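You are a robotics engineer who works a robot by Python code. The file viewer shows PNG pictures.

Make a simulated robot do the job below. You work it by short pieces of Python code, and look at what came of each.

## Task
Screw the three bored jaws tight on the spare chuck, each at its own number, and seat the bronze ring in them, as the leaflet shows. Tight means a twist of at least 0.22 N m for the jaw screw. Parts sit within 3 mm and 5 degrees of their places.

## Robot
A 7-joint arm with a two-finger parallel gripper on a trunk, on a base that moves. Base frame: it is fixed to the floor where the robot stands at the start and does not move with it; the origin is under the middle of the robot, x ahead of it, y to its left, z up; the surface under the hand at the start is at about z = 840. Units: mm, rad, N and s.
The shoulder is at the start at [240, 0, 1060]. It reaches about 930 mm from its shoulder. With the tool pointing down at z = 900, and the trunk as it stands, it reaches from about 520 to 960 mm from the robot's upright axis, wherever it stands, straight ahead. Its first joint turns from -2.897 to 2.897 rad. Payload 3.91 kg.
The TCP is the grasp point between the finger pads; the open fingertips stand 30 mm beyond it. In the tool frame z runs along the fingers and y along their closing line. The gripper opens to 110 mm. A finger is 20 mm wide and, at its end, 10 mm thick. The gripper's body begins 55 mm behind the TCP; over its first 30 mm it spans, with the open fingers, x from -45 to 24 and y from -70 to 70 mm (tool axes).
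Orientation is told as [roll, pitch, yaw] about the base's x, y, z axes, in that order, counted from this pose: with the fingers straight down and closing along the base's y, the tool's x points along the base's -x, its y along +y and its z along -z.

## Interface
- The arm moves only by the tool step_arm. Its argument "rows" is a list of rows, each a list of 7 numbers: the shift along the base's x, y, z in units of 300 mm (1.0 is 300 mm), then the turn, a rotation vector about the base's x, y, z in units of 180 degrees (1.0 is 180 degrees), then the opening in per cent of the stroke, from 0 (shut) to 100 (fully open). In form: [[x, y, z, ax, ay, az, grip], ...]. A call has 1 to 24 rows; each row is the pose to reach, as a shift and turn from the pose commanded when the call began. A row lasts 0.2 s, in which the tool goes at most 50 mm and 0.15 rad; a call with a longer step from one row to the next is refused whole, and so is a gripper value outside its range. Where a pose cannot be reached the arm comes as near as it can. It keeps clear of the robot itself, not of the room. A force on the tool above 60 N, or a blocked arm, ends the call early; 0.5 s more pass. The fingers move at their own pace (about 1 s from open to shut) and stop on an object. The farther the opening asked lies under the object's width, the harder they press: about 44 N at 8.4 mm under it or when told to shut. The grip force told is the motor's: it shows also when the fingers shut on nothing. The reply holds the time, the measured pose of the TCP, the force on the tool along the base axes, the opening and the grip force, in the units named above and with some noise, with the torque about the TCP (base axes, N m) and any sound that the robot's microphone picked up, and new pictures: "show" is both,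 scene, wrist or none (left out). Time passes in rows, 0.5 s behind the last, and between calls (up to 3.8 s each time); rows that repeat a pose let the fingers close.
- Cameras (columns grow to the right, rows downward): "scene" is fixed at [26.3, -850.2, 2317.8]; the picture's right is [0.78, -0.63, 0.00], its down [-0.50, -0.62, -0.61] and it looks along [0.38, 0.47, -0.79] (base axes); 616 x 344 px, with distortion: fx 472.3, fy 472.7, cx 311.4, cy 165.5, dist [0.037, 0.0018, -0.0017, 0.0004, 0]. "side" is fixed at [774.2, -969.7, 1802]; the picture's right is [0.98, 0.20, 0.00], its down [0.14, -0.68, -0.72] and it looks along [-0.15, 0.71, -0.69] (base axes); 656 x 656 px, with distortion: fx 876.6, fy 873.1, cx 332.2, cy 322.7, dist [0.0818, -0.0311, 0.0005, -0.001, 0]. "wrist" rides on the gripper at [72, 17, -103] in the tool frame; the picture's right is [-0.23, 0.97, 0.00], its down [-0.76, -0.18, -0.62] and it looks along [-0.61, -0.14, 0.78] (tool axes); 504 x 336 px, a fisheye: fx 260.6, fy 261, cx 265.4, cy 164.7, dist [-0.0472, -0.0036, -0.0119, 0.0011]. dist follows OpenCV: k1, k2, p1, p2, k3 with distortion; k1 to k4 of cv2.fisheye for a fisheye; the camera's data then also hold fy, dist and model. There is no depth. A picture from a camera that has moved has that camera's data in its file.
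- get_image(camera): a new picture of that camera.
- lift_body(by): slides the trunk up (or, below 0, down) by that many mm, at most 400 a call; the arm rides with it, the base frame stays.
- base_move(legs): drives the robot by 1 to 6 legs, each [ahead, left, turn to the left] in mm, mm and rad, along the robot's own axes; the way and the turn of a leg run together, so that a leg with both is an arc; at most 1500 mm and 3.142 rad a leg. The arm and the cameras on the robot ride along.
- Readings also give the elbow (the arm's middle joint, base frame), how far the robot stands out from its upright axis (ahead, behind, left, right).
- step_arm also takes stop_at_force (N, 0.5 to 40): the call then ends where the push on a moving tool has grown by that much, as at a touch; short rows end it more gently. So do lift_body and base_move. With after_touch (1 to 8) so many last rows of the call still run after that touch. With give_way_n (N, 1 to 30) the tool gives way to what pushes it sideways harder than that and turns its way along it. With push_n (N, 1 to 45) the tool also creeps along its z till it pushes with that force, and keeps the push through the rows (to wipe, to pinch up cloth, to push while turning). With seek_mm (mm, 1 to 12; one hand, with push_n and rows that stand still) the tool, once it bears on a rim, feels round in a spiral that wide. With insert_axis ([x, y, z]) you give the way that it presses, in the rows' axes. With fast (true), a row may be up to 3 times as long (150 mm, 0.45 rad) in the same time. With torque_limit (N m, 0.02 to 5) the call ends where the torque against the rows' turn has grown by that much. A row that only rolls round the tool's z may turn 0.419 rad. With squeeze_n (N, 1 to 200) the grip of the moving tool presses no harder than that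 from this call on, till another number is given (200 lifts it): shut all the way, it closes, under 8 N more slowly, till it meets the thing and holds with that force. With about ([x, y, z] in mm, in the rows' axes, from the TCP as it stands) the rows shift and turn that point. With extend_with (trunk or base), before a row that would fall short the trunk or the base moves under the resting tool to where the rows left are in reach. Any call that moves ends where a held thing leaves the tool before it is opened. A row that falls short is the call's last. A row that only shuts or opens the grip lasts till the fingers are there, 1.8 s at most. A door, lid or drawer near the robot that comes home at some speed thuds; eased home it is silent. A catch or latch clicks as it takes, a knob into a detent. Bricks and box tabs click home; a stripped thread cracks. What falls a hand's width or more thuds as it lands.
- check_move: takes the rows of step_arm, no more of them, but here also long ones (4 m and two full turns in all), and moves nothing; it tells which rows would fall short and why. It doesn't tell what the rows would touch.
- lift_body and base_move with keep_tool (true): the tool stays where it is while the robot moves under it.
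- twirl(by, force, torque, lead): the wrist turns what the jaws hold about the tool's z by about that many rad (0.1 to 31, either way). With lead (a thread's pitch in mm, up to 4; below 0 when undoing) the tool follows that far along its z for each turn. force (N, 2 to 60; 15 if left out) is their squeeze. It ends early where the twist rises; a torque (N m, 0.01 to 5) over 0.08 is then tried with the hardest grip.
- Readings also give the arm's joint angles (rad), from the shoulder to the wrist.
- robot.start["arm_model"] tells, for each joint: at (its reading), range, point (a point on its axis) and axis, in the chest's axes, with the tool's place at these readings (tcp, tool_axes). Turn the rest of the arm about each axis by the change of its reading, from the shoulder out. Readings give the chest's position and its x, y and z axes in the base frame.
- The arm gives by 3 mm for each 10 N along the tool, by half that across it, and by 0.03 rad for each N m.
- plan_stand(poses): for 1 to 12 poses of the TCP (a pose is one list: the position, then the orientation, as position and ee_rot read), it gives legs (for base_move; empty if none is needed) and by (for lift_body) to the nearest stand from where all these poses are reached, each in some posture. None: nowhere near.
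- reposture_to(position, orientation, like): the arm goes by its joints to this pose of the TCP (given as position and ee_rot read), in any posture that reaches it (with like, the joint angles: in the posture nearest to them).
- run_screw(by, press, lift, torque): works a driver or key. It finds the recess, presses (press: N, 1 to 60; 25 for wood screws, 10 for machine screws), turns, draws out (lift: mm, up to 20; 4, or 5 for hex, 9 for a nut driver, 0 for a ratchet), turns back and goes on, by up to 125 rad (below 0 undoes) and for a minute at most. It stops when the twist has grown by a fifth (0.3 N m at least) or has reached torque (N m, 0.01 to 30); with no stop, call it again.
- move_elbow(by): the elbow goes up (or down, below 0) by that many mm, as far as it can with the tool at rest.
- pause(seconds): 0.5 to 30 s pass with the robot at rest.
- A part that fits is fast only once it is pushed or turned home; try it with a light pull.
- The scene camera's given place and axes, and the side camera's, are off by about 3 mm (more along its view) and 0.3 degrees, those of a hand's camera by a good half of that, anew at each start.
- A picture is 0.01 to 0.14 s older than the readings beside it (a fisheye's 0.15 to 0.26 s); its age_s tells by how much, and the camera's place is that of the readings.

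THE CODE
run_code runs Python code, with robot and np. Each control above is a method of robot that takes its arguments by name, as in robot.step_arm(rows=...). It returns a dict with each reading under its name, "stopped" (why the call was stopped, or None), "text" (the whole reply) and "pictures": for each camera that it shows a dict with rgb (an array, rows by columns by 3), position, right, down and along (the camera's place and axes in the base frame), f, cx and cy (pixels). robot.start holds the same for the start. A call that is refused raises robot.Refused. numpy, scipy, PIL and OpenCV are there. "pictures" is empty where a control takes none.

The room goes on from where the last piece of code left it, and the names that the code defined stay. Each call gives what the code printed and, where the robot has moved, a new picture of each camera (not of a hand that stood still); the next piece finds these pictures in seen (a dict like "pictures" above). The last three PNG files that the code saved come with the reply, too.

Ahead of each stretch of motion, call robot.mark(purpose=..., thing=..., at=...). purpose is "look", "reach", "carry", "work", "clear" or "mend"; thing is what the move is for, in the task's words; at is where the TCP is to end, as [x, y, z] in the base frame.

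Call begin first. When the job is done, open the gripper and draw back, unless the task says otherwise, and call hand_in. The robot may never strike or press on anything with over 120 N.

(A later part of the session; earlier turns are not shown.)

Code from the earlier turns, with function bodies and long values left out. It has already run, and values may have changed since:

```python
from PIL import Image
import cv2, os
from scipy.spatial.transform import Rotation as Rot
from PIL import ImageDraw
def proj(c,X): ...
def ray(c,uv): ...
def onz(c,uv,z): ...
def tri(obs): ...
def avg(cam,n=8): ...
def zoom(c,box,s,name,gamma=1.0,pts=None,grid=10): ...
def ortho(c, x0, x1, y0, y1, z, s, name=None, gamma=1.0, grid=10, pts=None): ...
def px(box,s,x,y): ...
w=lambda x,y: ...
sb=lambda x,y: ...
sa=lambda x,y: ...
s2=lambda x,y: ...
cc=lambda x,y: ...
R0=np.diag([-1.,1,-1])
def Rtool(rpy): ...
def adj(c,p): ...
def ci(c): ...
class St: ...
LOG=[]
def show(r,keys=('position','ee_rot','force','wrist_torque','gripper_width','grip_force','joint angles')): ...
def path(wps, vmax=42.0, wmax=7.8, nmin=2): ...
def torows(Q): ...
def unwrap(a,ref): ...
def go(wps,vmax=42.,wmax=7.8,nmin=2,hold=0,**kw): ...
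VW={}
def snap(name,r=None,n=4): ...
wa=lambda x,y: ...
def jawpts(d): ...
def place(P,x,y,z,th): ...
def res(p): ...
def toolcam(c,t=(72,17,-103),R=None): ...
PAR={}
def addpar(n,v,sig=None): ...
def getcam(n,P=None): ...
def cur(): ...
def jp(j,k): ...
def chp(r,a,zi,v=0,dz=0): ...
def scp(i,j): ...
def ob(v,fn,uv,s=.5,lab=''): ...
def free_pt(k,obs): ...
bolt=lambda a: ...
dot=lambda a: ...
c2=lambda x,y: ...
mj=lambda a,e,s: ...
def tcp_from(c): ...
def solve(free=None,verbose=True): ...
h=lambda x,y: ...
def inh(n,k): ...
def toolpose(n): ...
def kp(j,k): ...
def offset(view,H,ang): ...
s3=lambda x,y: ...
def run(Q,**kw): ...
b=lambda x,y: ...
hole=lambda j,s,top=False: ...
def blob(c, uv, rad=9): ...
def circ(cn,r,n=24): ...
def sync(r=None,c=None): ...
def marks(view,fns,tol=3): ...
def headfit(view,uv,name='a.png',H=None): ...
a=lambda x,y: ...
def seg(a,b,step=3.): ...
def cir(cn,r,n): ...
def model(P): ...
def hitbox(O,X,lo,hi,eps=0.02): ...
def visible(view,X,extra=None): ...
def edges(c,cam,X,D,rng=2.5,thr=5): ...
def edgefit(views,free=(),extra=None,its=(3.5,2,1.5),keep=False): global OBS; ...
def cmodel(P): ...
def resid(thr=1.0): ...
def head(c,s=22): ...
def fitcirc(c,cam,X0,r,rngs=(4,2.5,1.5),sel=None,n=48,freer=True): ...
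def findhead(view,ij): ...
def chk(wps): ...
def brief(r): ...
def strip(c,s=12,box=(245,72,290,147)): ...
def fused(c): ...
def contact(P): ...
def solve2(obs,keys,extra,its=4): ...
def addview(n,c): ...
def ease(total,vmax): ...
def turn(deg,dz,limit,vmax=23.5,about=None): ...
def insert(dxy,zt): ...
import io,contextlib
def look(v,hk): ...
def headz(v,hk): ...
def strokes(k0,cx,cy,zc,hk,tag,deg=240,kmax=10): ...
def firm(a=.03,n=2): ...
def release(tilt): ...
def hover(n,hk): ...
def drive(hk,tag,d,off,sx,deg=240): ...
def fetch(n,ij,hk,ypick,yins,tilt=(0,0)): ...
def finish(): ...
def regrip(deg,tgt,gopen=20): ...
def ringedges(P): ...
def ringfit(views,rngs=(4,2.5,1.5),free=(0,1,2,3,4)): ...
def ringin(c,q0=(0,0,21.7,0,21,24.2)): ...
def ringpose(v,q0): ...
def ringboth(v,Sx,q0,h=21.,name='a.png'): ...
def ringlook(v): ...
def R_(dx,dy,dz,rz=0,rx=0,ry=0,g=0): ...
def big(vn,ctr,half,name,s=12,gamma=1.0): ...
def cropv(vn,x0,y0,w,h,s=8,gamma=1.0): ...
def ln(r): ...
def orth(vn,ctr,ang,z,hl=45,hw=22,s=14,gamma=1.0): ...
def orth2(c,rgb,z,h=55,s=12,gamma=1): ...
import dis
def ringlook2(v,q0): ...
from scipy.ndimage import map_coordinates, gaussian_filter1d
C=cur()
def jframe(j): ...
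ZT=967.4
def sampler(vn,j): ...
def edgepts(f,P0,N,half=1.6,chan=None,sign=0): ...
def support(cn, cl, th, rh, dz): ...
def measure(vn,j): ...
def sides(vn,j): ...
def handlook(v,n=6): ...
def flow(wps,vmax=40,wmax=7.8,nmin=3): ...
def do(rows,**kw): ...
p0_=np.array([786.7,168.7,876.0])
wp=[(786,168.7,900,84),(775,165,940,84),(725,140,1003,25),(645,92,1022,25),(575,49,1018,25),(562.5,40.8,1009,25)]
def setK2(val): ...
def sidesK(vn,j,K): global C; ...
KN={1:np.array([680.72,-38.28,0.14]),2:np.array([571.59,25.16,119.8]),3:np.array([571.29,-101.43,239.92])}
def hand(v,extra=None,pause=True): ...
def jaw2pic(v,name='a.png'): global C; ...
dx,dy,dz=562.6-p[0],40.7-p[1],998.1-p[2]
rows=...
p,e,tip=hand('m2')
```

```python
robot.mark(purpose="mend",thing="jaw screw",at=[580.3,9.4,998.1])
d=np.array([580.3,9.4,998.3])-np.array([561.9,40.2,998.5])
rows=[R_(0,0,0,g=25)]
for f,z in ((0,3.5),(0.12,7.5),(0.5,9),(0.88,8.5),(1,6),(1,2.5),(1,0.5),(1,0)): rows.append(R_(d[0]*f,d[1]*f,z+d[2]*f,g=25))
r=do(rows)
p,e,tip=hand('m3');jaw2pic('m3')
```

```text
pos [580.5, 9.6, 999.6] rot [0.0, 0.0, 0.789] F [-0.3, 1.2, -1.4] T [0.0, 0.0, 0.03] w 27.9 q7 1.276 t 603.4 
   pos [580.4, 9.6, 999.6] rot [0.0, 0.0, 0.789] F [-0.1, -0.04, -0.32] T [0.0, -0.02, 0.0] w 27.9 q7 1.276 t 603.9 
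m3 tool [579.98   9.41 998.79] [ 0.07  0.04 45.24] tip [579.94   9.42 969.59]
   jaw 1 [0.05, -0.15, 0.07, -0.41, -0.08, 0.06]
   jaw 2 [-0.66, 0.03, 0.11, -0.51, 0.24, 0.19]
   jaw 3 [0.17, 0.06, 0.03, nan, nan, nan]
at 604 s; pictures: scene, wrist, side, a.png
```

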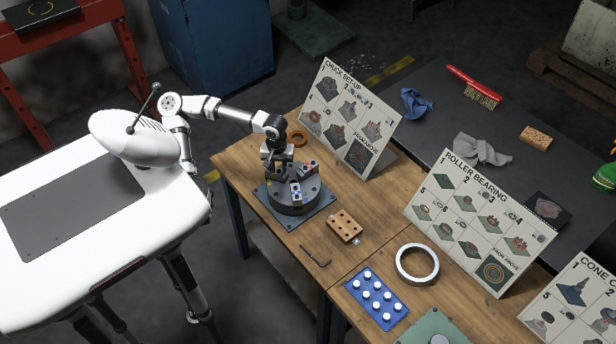

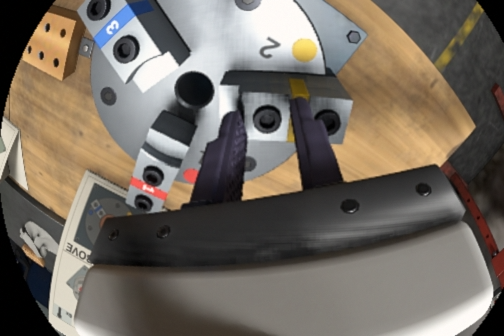

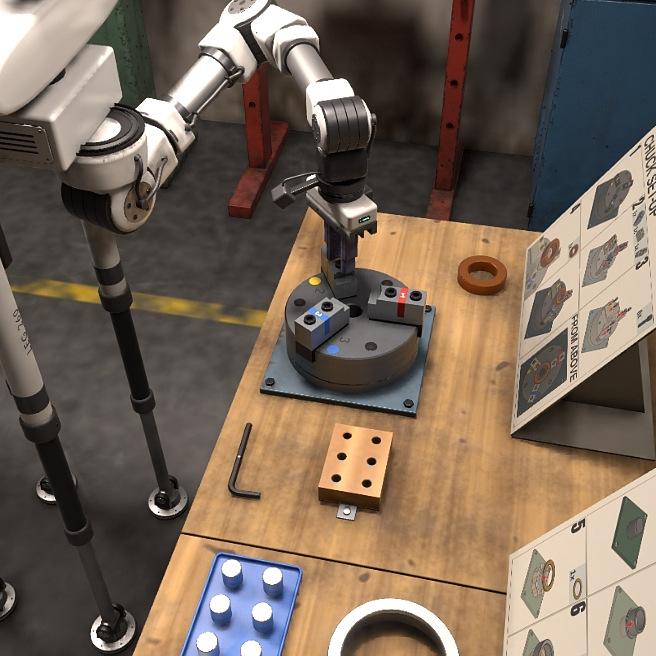

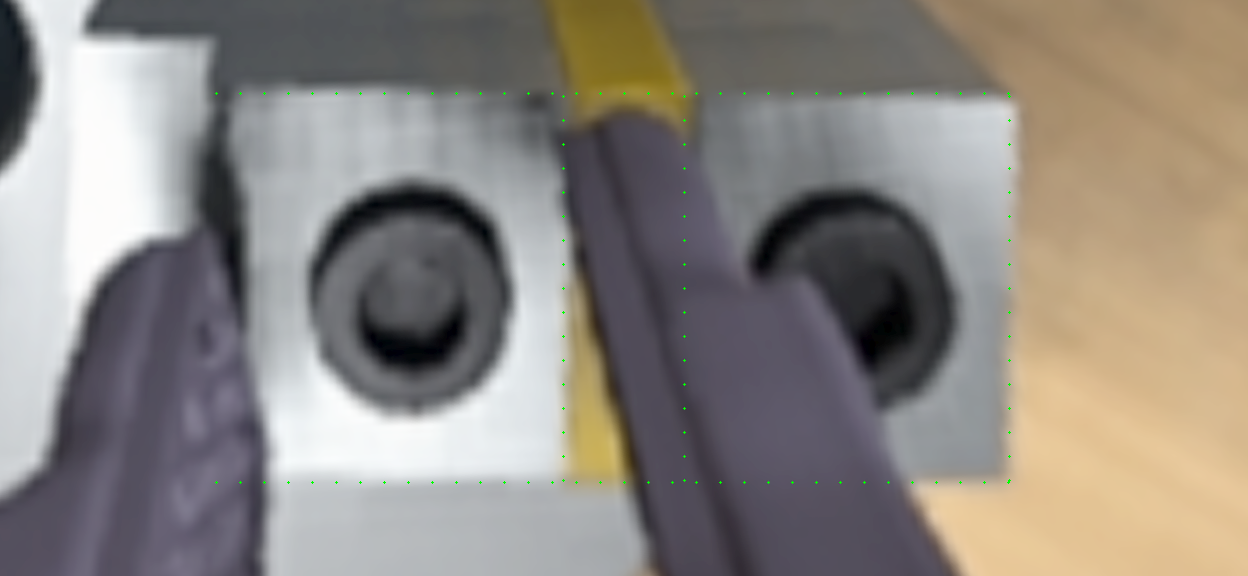

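```python
robot.mark(purpose="mend",thing="jaw screw",at=[580.3,9.4,998.2])
dx,dy,dz=0.3,0.0,-0.6
rows=[R_(dx,dy,dz,g=25),R_(dx,dy,dz,g=0)]+[R_(dx,dy,dz+0.1*a/45,rz=a,g=0) for a in (0,3,7,12,20,30,39,45)]
r=do(rows)
p,e,tip=hand('m4');jaw2pic('m4')
```

```text
pos [580.6, 9.8, 999.3] rot [0.001, -0.001, 1.578] F [0.7, -0.1, -0.8] T [0.03, -0.01, 0.03] w 14.9 q7 0.49 t 606.7 
   pos [580.6, 9.8, 999.3] rot [0.001, -0.001, 1.578] F [-0.17, 0.21, -0.48] T [-0.06, -0.09, 0.12] w 14.9 q7 0.49 t 607.2 
m4 tool [580.35   9.4  998.66] [ 0.06 -0.08 90.48] tip [580.32   9.45 969.46]
   jaw 1 [-0.39, -0.16, 0.05, 0.17, -0.01, 0.05]
   jaw 2 [-0.82, 0.03, 0.06, nan, nan, nan]
   jaw 3 [nan, nan, nan, nan, nan, nan]
at 607 s; pictures: scene, wrist, side, a.png
```

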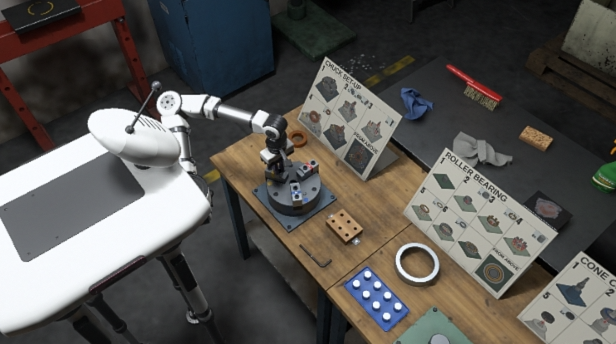

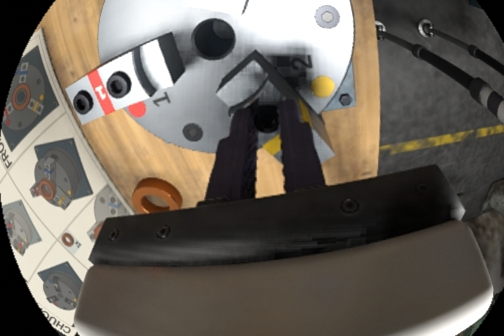

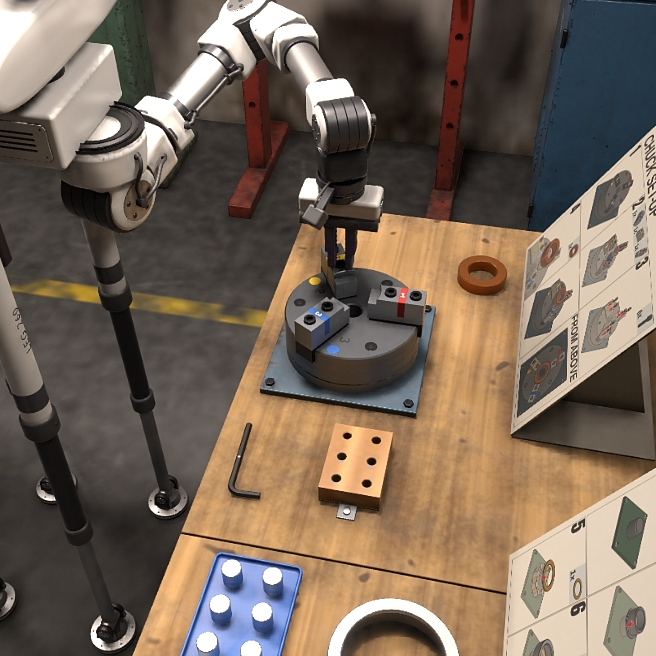

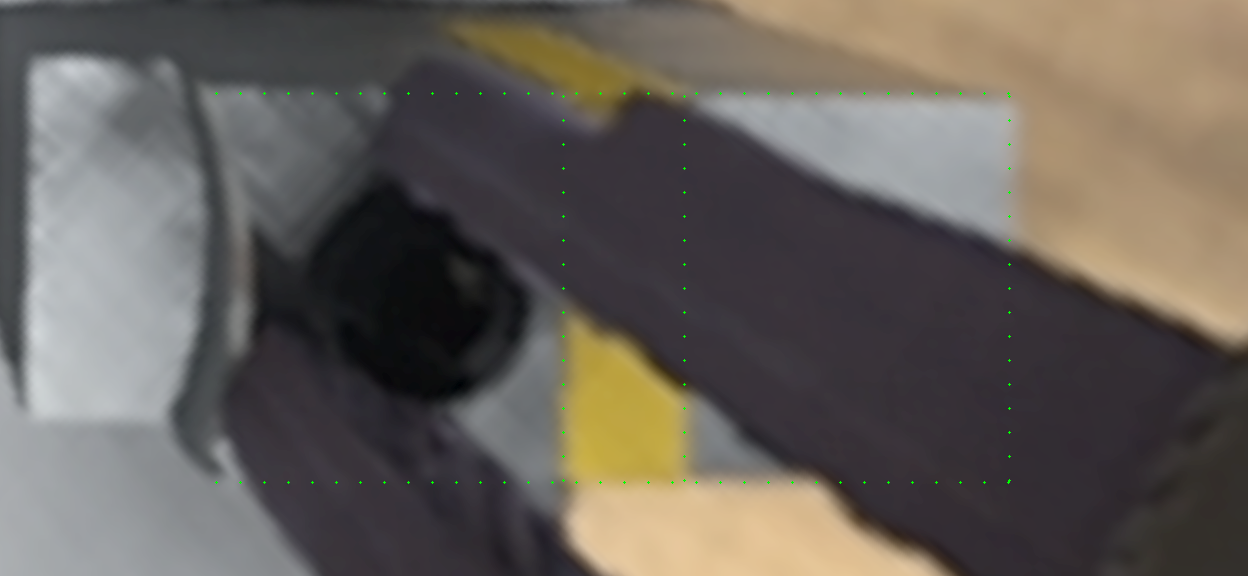

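```python
robot.mark(purpose="mend",thing="jaw 2",at=[571.5,25.2,982])
d=np.array([571.5,25.2,983.0])-np.array([580.35,9.4,998.6]);dyaw=120.1-90.45
rows=[R_(0,0,0,g=44)]
for f,z,fy in ((0.03,3,0.08),(0.2,6,0.3),(0.5,7,0.56),(0.8,5.5,0.8),(0.96,1,0.96),(1,-6,1),(1,-12.5,1),(1,d[2],1)): rows.append(R_(d[0]*f,d[1]*f,z,rz=dyaw*fy,g=44))
r=do(rows)
p,e,tip=hand('m5');jaw2pic('m5')
```

```text
pos [571.6, 26.4, 983.1] rot [-0.003, -0.002, 2.094] F [0.1, -0.1, -0.7] T [-0.01, 0.01, 0.0] w 48.9 q7 0.014 t 609.7 
   pos [571.6, 26.3, 983.2] rot [-0.003, -0.002, 2.093] F [-0.28, -0.07, 0.08] T [-0.01, -0.02, 0.01] w 48.9 q7 0.014 t 610.2 
m5 tool [572.07  25.4  983.28] [  0.02  -0.14 119.96] tip [572.03  25.45 954.08]
   jaw 1 [-0.37, -0.22, 0.06, nan, nan, nan]
   jaw 2 [-1.03, -0.11, 0.09, -0.78, 0.08, 0.08]
   jaw 3 [nan, nan, nan, nan, nan, nan]
at 610 s; pictures: scene, wrist, side, a.png
```

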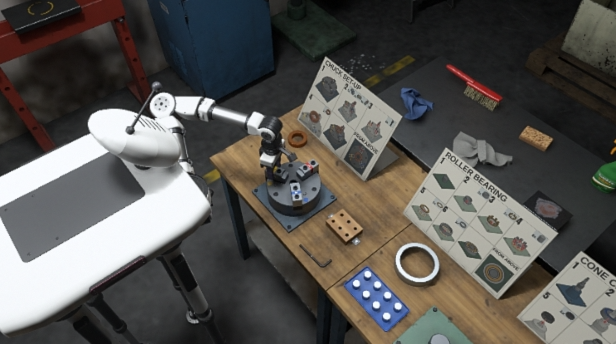

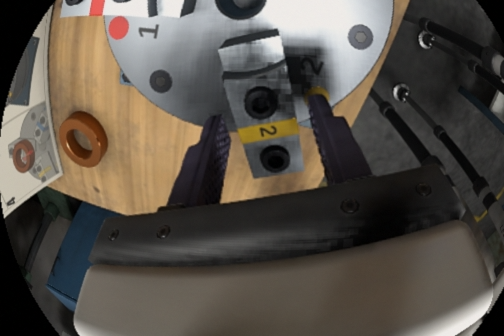

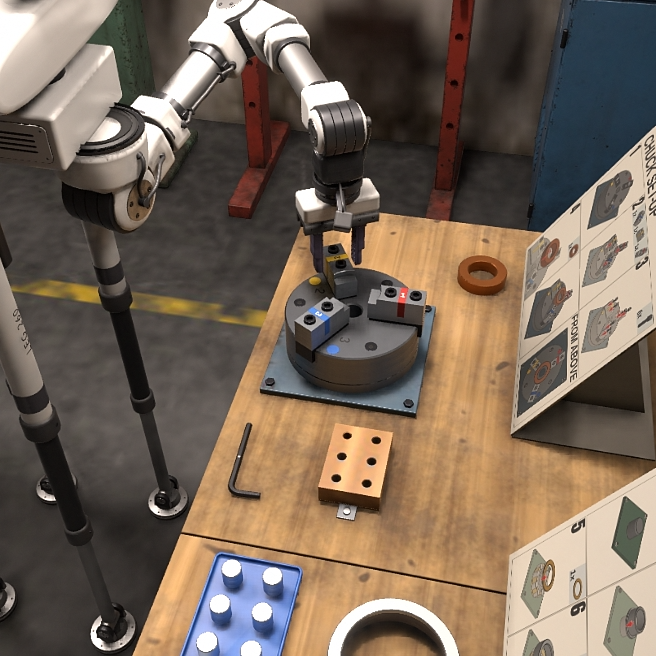

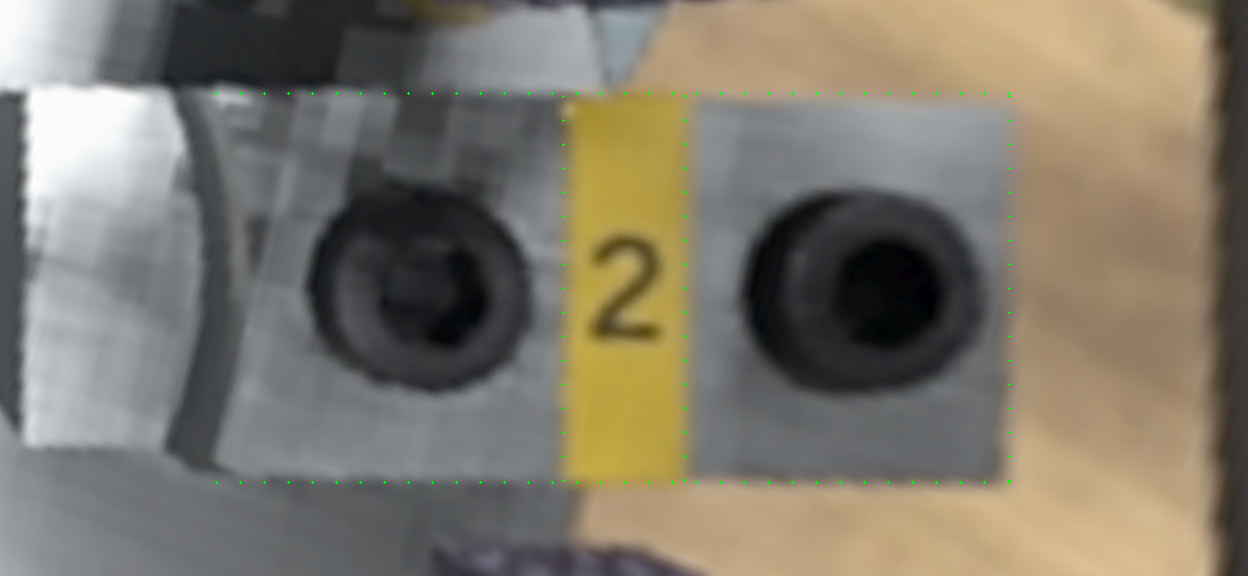

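```python
robot.mark(purpose="mend",thing="jaw 2",at=[571.2,25.8,983])
rows=[R_(-0.45,-0.26,0,rz=0.15,g=44),R_(-0.45,-0.26,0,rz=0.15,g=0),R_(-0.45-0.2,-0.26+0.35,0,rz=0.2,g=0),R_(-0.45-0.4,-0.26+0.7,0,rz=0.2,g=0),R_(-0.45-0.4,-0.26+0.7,0,rz=0.2,g=0)]
r=do(rows)
def jawfit(v,K0=None):
    if K0 is not None: setK2(K0)
    with contextlib.redirect_stdout(io.StringIO()):
        edgefit([v],free=('K2',))
    k=np.array(cur()['K2']);u=np.array([-0.4985,0.8669]);w=np.array([-u[1],u[0]]);d=k[:2]-np.array([571.53,25.15])
    p,Rt=toolpose(v);e=Rot.from_matrix(Rt@R0).as_euler('xyz',degrees=True)
    print(v,'K2',k.round(2),'radial %.2f lateral %.2f yaw %.2f'%(d@u,d@w,k[2]-119.9),'| tool',p.round(2),e.round(2))
    return k
print('before:');jawfit('m5');jawfit('m1');jawfit('m3')
setK2([571.5,25.3,119.9])
p,e,tip=hand('m6');jawfit('m6');jaw2pic('m6')
r=robot.pause(seconds=1.0);print(r['mean force'],r['wrist_torque'])
```

```text
pos [571.3, 25.9, 983.2] rot [-0.003, 0.0, 2.084] F [3.2, -1.4, -0.6] T [0.0, -0.04, -0.25] w 31.9 q7 0.021 t 611.7 
before:
m5 K2 [571.33  25.5  118.82] radial 0.41 lateral 0.00 yaw -1.08 | tool [571.88  25.53 983.37] [ -0.04  -0.07 119.91]
m1 K2 [571.47  25.56 118.85] radial 0.38 lateral -0.15 yaw -1.05 | tool [ 562.85   41.36 1008.23] [-0.06 -0.1   0.13]
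m3 K2 [571.36  25.36 118.98] radial 0.26 lateral 0.04 yaw -0.92 | tool [579.86   9.45 998.83] [ 0.04  0.03 45.26]
   pos [571.3, 25.9, 983.2] rot [-0.003, 0.0, 2.084] F [3.3, -0.87, 0.23] T [0.01, -0.04, -0.27] w 31.9 q7 0.021 t 612.2 
m6 tool [571.8   25.06 983.27] [  0.05  -0.04 119.44] tip [571.77  25.07 954.07]
   jaw 1 [-0.33, -0.08, 0.05, nan, nan, nan]
   jaw 2 [-0.4, -0.01, 0.08, -0.7, -0.03, 0.09]
   jaw 3 [nan, nan, nan, nan, nan, nan]
m6 K2 [571.31  25.37 118.96] radial 0.30 lateral 0.08 yaw -0.94 | tool [571.53  25.06 983.28] [ -0.08   0.02 119.4 ]
[3.0, -1.08, -0.36] [0.02, -0.02, -0.29]
at 613 s; pictures: scene, wrist, side, a.png
```

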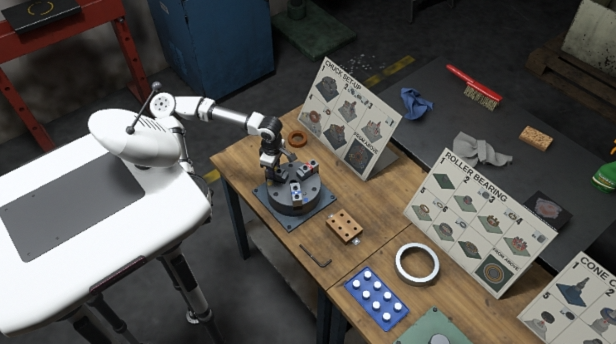

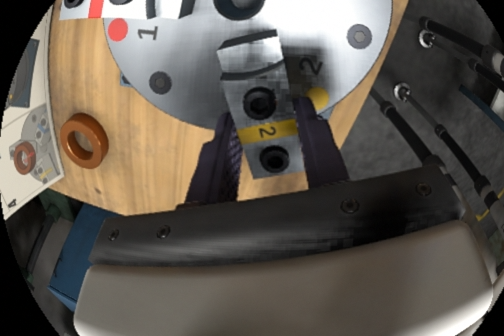

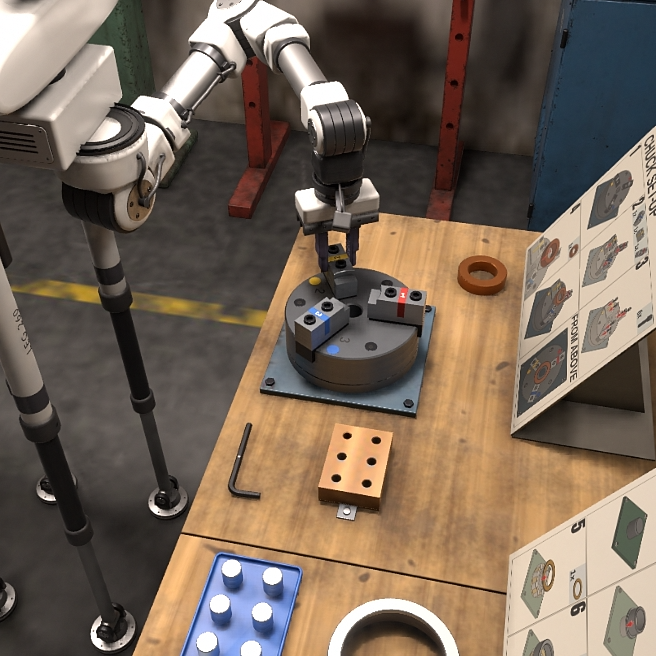

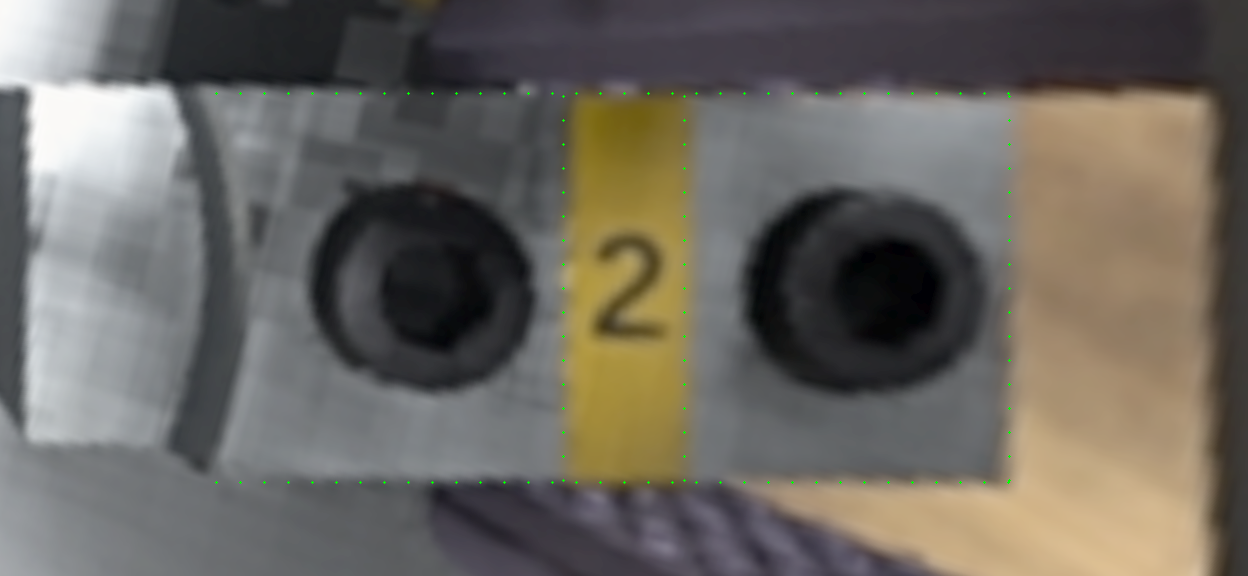

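```python
robot.mark(purpose="mend",thing="jaw 2",at=[571.4,25.4,983])
rows=[R_(0.1,0,0,rz=a,g=0) for a in (0.4,0.8,1.2,1.2)]
r=do(rows)
p,e,tip=hand('m7');jawfit('m7');jaw2pic('m7')
r=robot.pause(seconds=1.0);print(r['mean force'],r['wrist_torque'])
```

```text
pos [571.3, 25.9, 983.2] rot [-0.003, 0.0, 2.084] F [3.5, 0.2, 3.3] T [-0.03, 0.06, -1.03] w 31.9 q7 0.021 t 614.1 
   pos [571.3, 25.9, 983.2] rot [-0.003, 0.0, 2.084] F [3.25, -0.22, 3.18] T [-0.01, 0.06, -1.05] w 31.9 q7 0.021 t 614.6 
m7 tool [571.53  25.06 983.29] [ -0.08   0.03 119.43] tip [571.57  25.06 954.09]
   jaw 1 [-0.28, -0.1, 0.06, nan, nan, nan]
   jaw 2 [-0.43, 0.21, 0.1, -0.73, 0.17, 0.11]
   jaw 3 [nan, nan, nan, nan, nan, nan]
m7 K2 [571.31  25.39 118.95] radial 0.32 lateral 0.07 yaw -0.95 | tool [571.53  25.06 983.29] [ -0.08   0.04 119.42]
[3.55, -0.19, 2.87] [0.06, 0.03, -1.03]
at 616 s; pictures: scene, wrist, side, a.png
```

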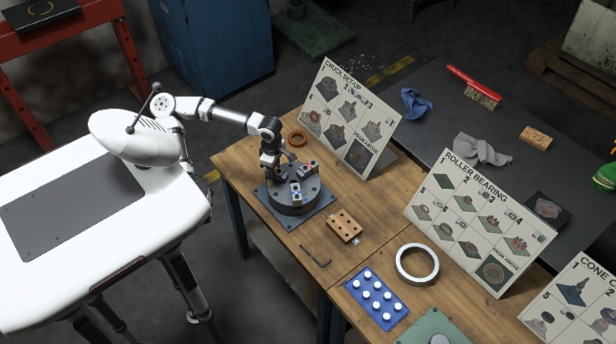

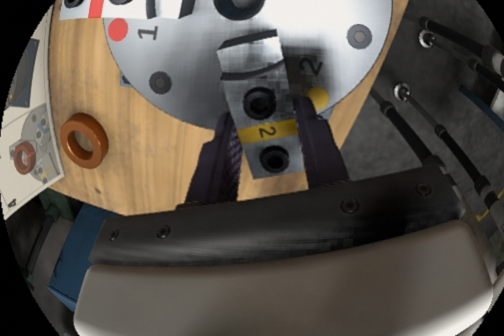

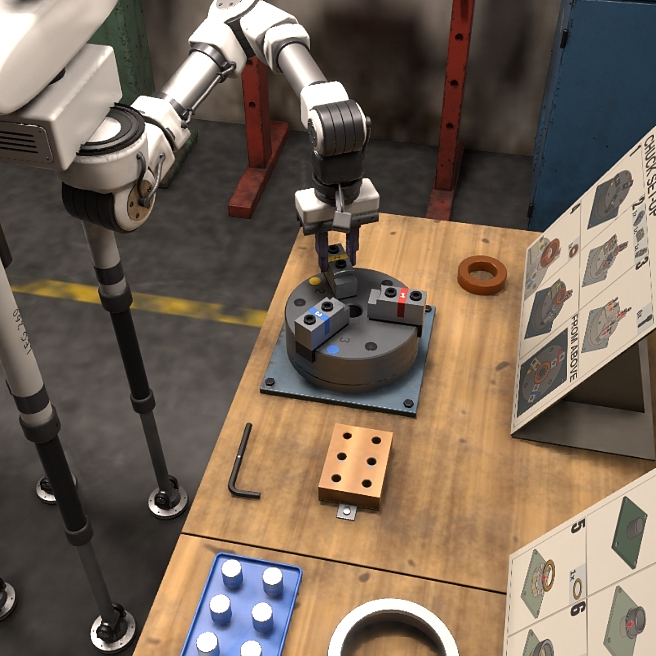

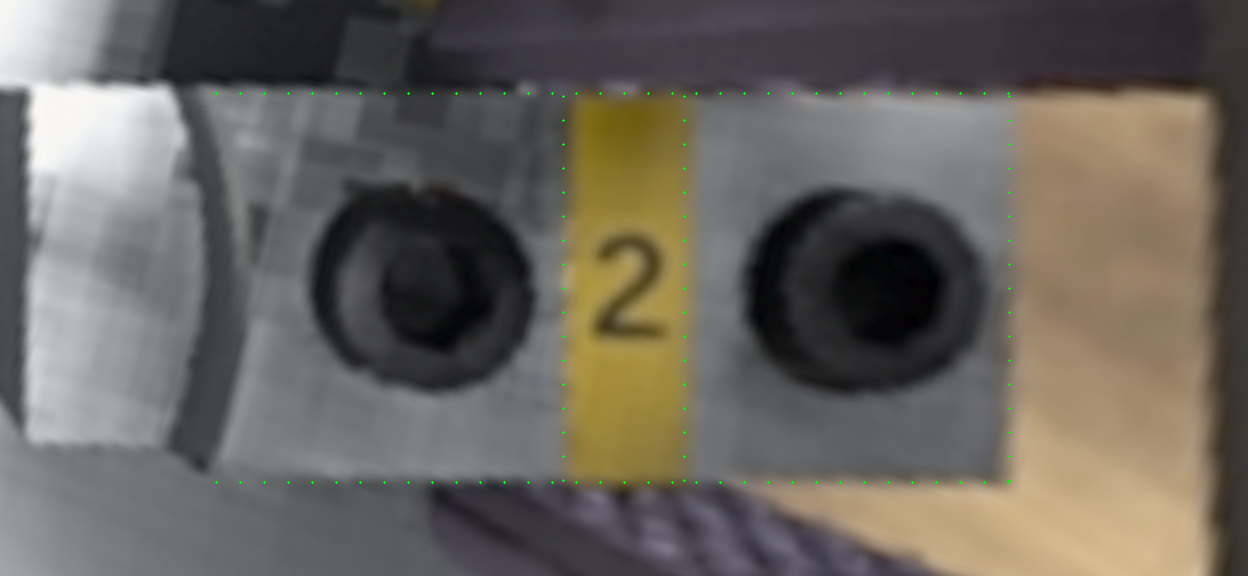

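```python
robot.mark(purpose="mend",thing="jaw 2",at=[571.5,25.1,983])
r=do([R_(0.2,0,0.3,rz=-1.0,g=0),R_(0.4,-0.1,0.6,rz=-1.85,g=0)])
C=cur()
def headtile(vn,uo,gam=0.5):
    k=KN[2];a=np.radians(k[2]);ctr=k[:2]+uo*np.array([np.cos(a),np.sin(a)])
    t=orth(vn,ctr,a,971.3,hl=9,hw=9,s=14,gamma=1.0).astype(float).mean(2)
    cc=t[60:190,60:190];lo,hi=np.percentile(cc,1),np.percentile(cc,97)
    t=np.clip((t-lo)/(hi-lo),0,1)**0.7*255
    t=np.dstack([t]*3).astype(np.uint8).copy();cv2.putText(t,vn,(2,14),0,0.5,(0,255,0),1);return t
vs=['zz8','m1','m3','m5','m6','m7']
Image.fromarray(np.vstack([np.hstack([headtile(v,uo) for v in vs]) for uo in (-18,18)])).save('a.png')
```

```text
pos [571.3, 26.0, 983.2] rot [-0.002, 0.001, 2.08] F [0.0, -2.9, 0.4] T [0.0, -0.1, -0.14] w 31.8 q7 0.026 t 616.3
at 616 s; pictures: scene, wrist, side, a.png
```

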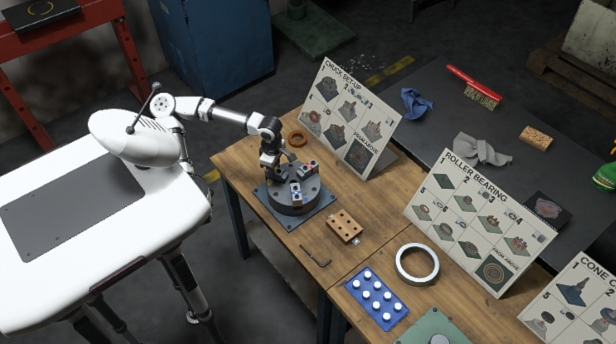

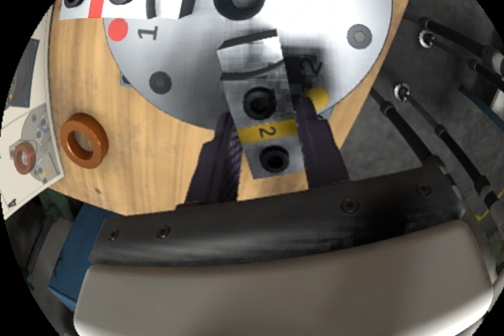

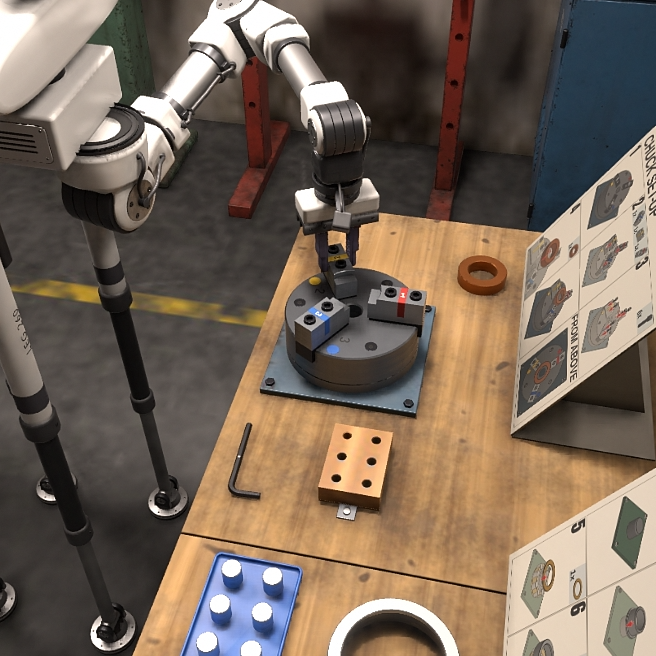

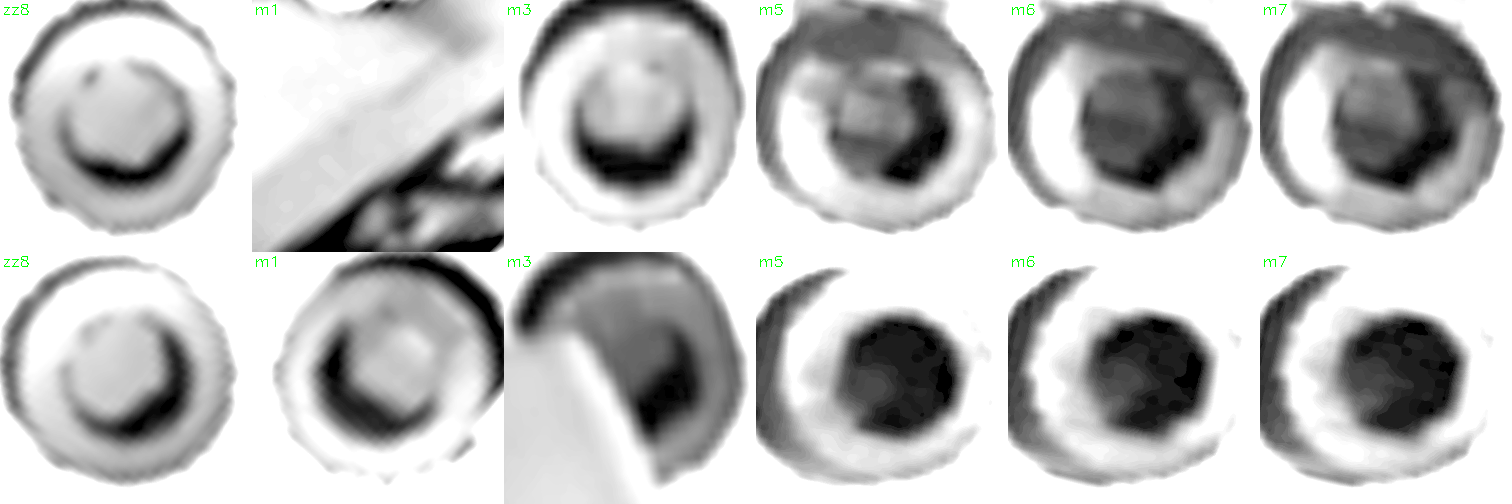

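```python
wv=avg('wrist',16)
with contextlib.redirect_stdout(io.StringIO()):
    c=snap('m8',n=16);sync(c=c);addview('m8',c);edgefit(['m8'])
C=cur()
def hexfit(vn,j,uo,z=971.4):
    c=getcam(vn,C);k=KN[j];a=np.radians(k[2]);u=np.array([np.cos(a),np.sin(a)]);w=np.array([-u[1],u[0]])
    im=VW[vn]['rgb'].astype(float).mean(2)
    def f(P):
        X=np.c_[k[0]+P[:,0]*u[0]+P[:,1]*w[0],k[1]+P[:,0]*u[1]+P[:,1]*w[1],np.full(len(P),z)]
        uv=np.array(proj(c,X)).reshape(-1,2);return map_coordinates(im,[uv[:,1],uv[:,0]],order=3)
    th=np.radians(np.arange(0,360,4.));n=np.c_[np.cos(th),np.sin(th)];cn=np.array([uo,0.])
    rs=np.arange(3.2,5.9,0.05)
    V=f((cn+rs[None,:,None]*n[:,None,:]).reshape(-1,2)).reshape(len(th),len(rs))
    G=np.gradient(gaussian_filter1d(np.log(np.clip(V,3,None)+8),2,axis=1),axis=1)
    kk=G.argmax(1);wt=np.clip(G.max(1),0,None);ok=(kk>1)&(kk<len(rs)-2)&(wt>0.35*wt.max())
    rr=rs[kk]
    A=np.c_[np.ones(len(th)),np.cos(th),np.sin(th),np.cos(2*th)*0.01,np.sin(2*th)*0.01,np.cos(6*th),np.sin(6*th)][ok]
    x=np.linalg.lstsq(np.vstack([A,np.eye(7)[3:5]*0.1]),np.r_[rr[ok],0,0],rcond=None)[0]
    return round(np.degrees(np.arctan2(x[6],x[5]))/6%60),round(np.hypot(x[5],x[6]),2),int(ok.sum())
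for vn in ['hr','sr','sr3','sr6','zz1','zz3','zz5','zz7','zz8','m1','m2','m3','m4','m5','m6','m7','m8']:
    print(vn.ljust(4),'2i',hexfit(vn,2,-18),'2o',hexfit(vn,2,18),' 3i',hexfit(vn,3,-18) if vn[0]!='m' else '','3o',hexfit(vn,3,18) if vn[0]!='m' else '')
vs=['zz3','zz7','m2','m3','m4','m8']
Image.fromarray(np.vstack([np.hstack([headtile(v,uo) for v in vs]) for uo in (-18,18)])).save('a.png')
```

```text
hr   2i (16, np.float64(0.02), 52) 2o (3, np.float64(0.02), 68)  3i (44, np.float64(0.06), 59) 3o (6, np.float64(0.17), 52)
sr   2i (34, np.float64(0.06), 52) 2o (52, np.float64(0.1), 65)  3i (41, np.float64(0.08), 52) 3o (5, np.float64(0.19), 58)
sr3  2i (19, np.float64(0.04), 71) 2o (3, np.float64(0.02), 66)  3i (47, np.float64(0.1), 59) 3o (4, np.float64(0.12), 57)
sr6  2i (12, np.float64(0.05), 55) 2o (59, np.float64(0.01), 65)  3i (19, np.float64(0.05), 54) 3o (57, np.float64(0.08), 56)
zz1  2i (13, np.float64(0.05), 55) 2o (56, np.float64(0.01), 66)  3i (19, np.float64(0.04), 53) 3o (7, np.float64(0.06), 54)
zz3  2i (16, np.float64(0.05), 54) 2o (7, np.float64(0.05), 65)  3i (37, np.float64(0.11), 56) 3o (4, np.float64(0.22), 57)
zz5  2i (25, np.float64(0.11), 58) 2o (23, np.float64(0.01), 61)  3i (43, np.float64(0.13), 59) 3o (7, np.float64(0.21), 52)
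zz7  2i (26, np.float64(0.02), 71) 2o (51, np.float64(0.02), 63)  3i (42, np.float64(0.06), 66) 3o (58, np.float64(0.17), 56)
zz8  2i (21, np.float64(0.04), 68) 2o (11, np.float64(0.06), 62)  3i (12, np.float64(0.04), 52) 3o (13, np.float64(0.08), 50)
m1   2i (8, np.float64(0.09), 14) 2o (60, np.float64(0.03), 54)  3i  3o 
m2   2i (24, np.float64(0.13), 64) 2o (21, np.float64(0.09), 44)  3i  3o 
m3   2i (10, np.float64(0.06), 57) 2o (44, np.float64(0.27), 35)  3i  3o 
m4   2i (2, np.float64(0.82), 27) 2o (38, np.float64(0.22), 52)  3i  3o 
m5   2i (49, np.float64(0.14), 65) 2o (2, np.float64(0.01), 83)  3i  3o 
m6   2i (47, np.float64(0.15), 56) 2o (48, np.float64(0.04), 74)  3i  3o 
m7   2i (46, np.float64(0.21), 60) 2o (46, np.float64(0.04), 77)  3i  3o 
m8   2i (47, np.float64(0.18), 60) 2o (46, np.float64(0.05), 75)  3i  3o
at 616 s; pictures: a.png
```

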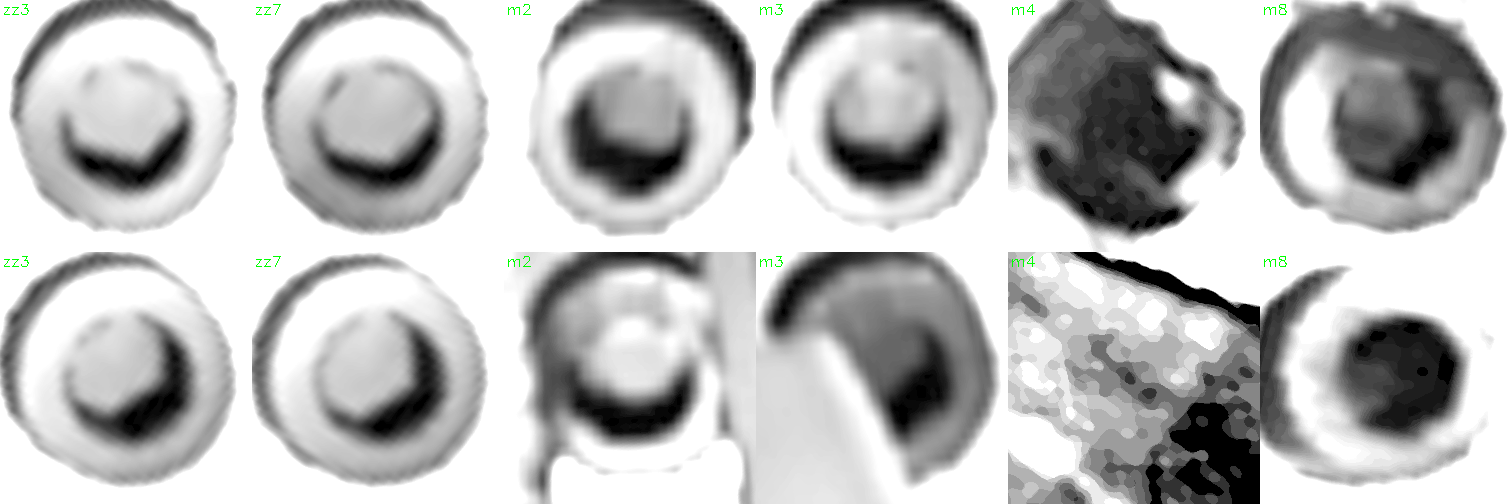

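```python
robot.mark(purpose="mend",thing="jaw screw",at=[562.6,40.7,998.1])
p,Rt=toolpose('m8');e=Rot.from_matrix(Rt@R0).as_euler('xyz',degrees=True);print(p,e)
d=np.array([562.6,40.7,998.8])-np.array([571.5,25.4,983.3]);dyaw=-15-119.4
rows=[R_(0,0,0,g=40),R_(0,0,6,g=40),R_(0,0,15,g=40)]
for f,z,fy,g_ in ((0.05,22,0.03,40),(0.25,25,0.14,25),(0.5,25,0.31,25),(0.75,25,0.48,25),(0.92,24,0.65,25),(1,22,0.82,25),(1,19,0.95,25),(1,16.5,1,25),(1,d[2],1,25)): rows.append(R_(d[0]*f,d[1]*f,z,rz=dyaw*fy,g=g_))
r=do(rows)
setK2([571.33,25.4,118.92])
p,e,tip=hand('m9');jaw2pic('m9')
```

```text
[571.50737411  25.1499443  983.23716292] [ -0.10657657   0.1112266  119.37648063]
Traceback (most recent call last):
  File "code113", line 6, in <module>
    r=do(rows)
  File "code102", line 14, in do
    r=robot.step_arm(rows=[[float(x) for x in row] for row in rows],**kw);LOG.append(r);brief(r)
Refused: row 5 steps farther than a row can; nothing moved
at 616 s; pictures: scene, wrist, side
```

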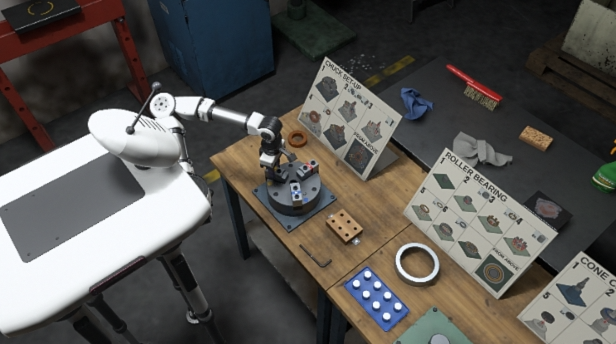

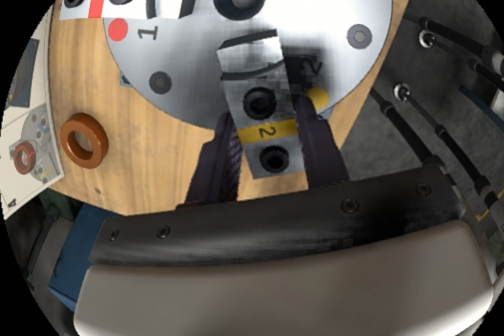

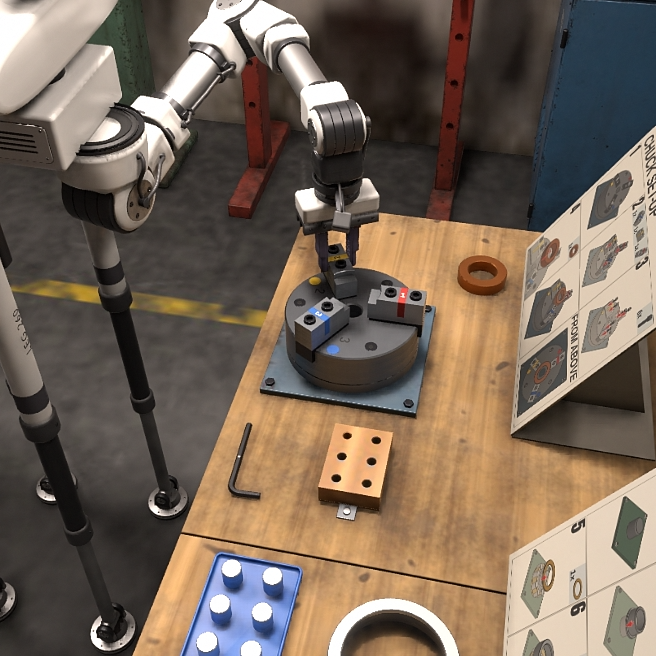

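```python
robot.mark(purpose="mend",thing="jaw screw",at=[562.6,40.7,998.1])
rows=[R_(0,0,0,g=40),R_(0,0,6,g=40),R_(0,0,15,g=40)]
st_=np.r_[4,np.full(15,8.4),4.4];fy=np.cumsum(st_)/st_.sum()
zz=[21,24,25,25,25,25,25,25,25,25,24.5,24,23,22,20.5,18.5,16.8]
for i in range(17):
    f=min(1,(i+1)/11);f=f*f*(3-2*f)
    rows.append(R_(d[0]*f,d[1]*f,zz[i],rz=dyaw*fy[i],g=40 if i<2 else 25))
rows.append(R_(d[0],d[1],d[2],rz=dyaw,g=25))
r=do(rows)
setK2([571.33,25.4,118.92])
p,e,tip=hand('m9');jaw2pic('m9')
```

```text
pos [563.0, 41.5, 999.0] rot [-0.002, -0.001, -0.265] F [-0.3, 1.1, 0.8] T [0.0, 0.01, 0.0] w 27.7 q7 2.365 t 621.1 
   pos [562.9, 41.3, 998.8] rot [-0.002, -0.001, -0.263] F [-0.34, 0.36, 0.08] T [0.0, -0.03, -0.02] w 27.7 q7 2.361 t 621.6 
m9 tool [562.02  41.3  999.05] [ -0.04  -0.11 -15.04] tip [562.07  41.27 969.85]
   jaw 1 [nan, nan, nan, nan, nan, nan]
   jaw 2 [nan, nan, nan, -0.95, 0.07, 0.07]
   jaw 3 [-1.37, -0.11, 0.23, -0.02, 0.13, 0.26]
at 622 s; pictures: scene, wrist, side, a.png
```

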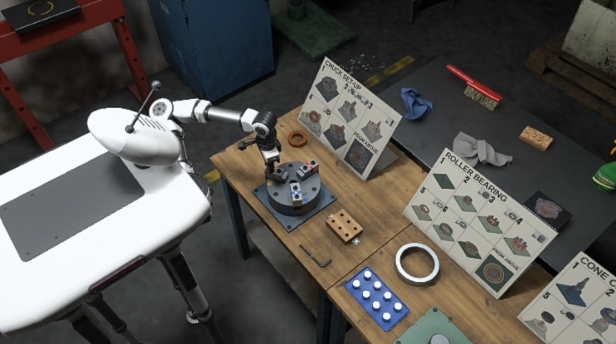

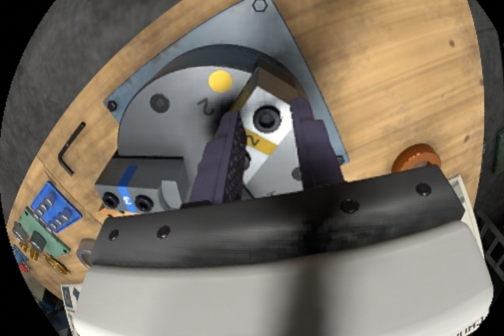

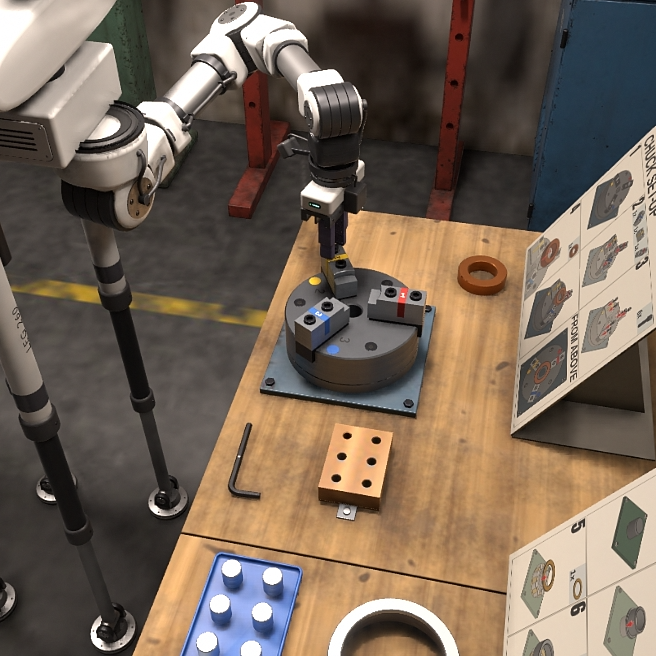

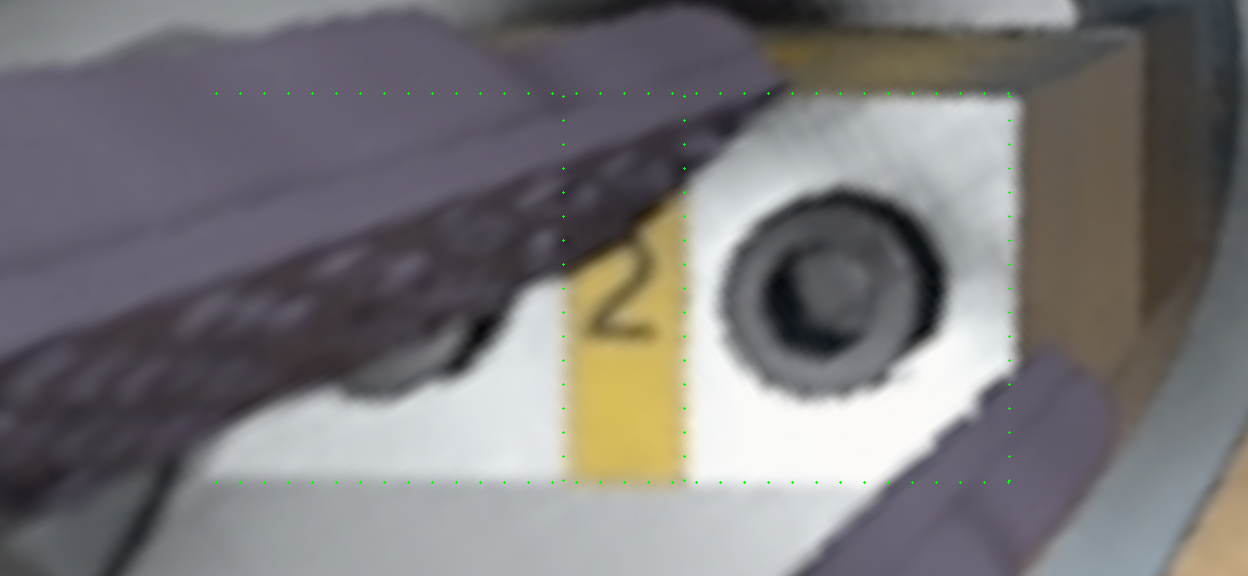

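```python
robot.mark(purpose="mend",thing="jaw screw",at=[562.5,40.8,998.7])
dx,dy,dz=562.55-tip[0],40.8-tip[1],997.95-p[2]
r=do([R_(dx,dy,dz,g=25),R_(dx,dy,dz,g=0)]+[R_(dx,dy,dz,rz=a,g=0) for a in (0,4,9,15)])
def roll(deg,dz,vmax=23):
    n=int(np.ceil(abs(deg)/vmax))+2
    v=np.minimum(1,np.minimum(np.arange(n)+1,n-np.arange(n))/2.8);t=np.cumsum(v)/v.sum()
    while np.abs(np.diff(np.r_[0,t]*deg)).max()>23.6:
        n+=1;v=np.minimum(1,np.minimum(np.arange(n)+1,n-np.arange(n))/2.8);t=np.cumsum(v)/v.sum()
    return [R_(0,0,dz*f,rz=deg*f,g=0) for f in t]
if abs(r['wrist_torque'][2])<0.2:
    r=do(roll(225,0.75))
    p,e,tip=hand('m10');jaw2pic('m10')
```

```text
pos [563.1, 40.8, 997.6] rot [-0.003, 0.001, -0.001] F [-0.3, 0.0, 0.3] T [0.03, -0.05, -0.02] w 13.4 q7 2.122 t 623.6 
   pos [561.5, 39.3, 998.0] rot [-0.003, -0.005, -2.352] F [-2.9, -0.2, 2.8] T [-0.01, 0.01, -0.01] w 13.4 q7 -1.777 t 626.3 
   pos [561.5, 39.3, 998.0] rot [-0.003, -0.005, -2.352] F [-3.61, -0.5, 2.35] T [-0.01, 0.07, -0.04] w 13.4 q7 -1.778 t 626.8 
m10 tool [561.88  40.36 998.83] [  -0.19   -0.32 -134.66] tip [561.7   40.31 969.63]
   jaw 1 [-0.31, -0.13, 0.02, -0.01, 0.08, 0.06]
   jaw 2 [-0.9, -0.15, 0.15, -0.79, 0.22, 0.08]
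   jaw 3 [nan, nan, nan, nan, nan, nan]
at 627 s; pictures: scene, wrist, side, a.png
```

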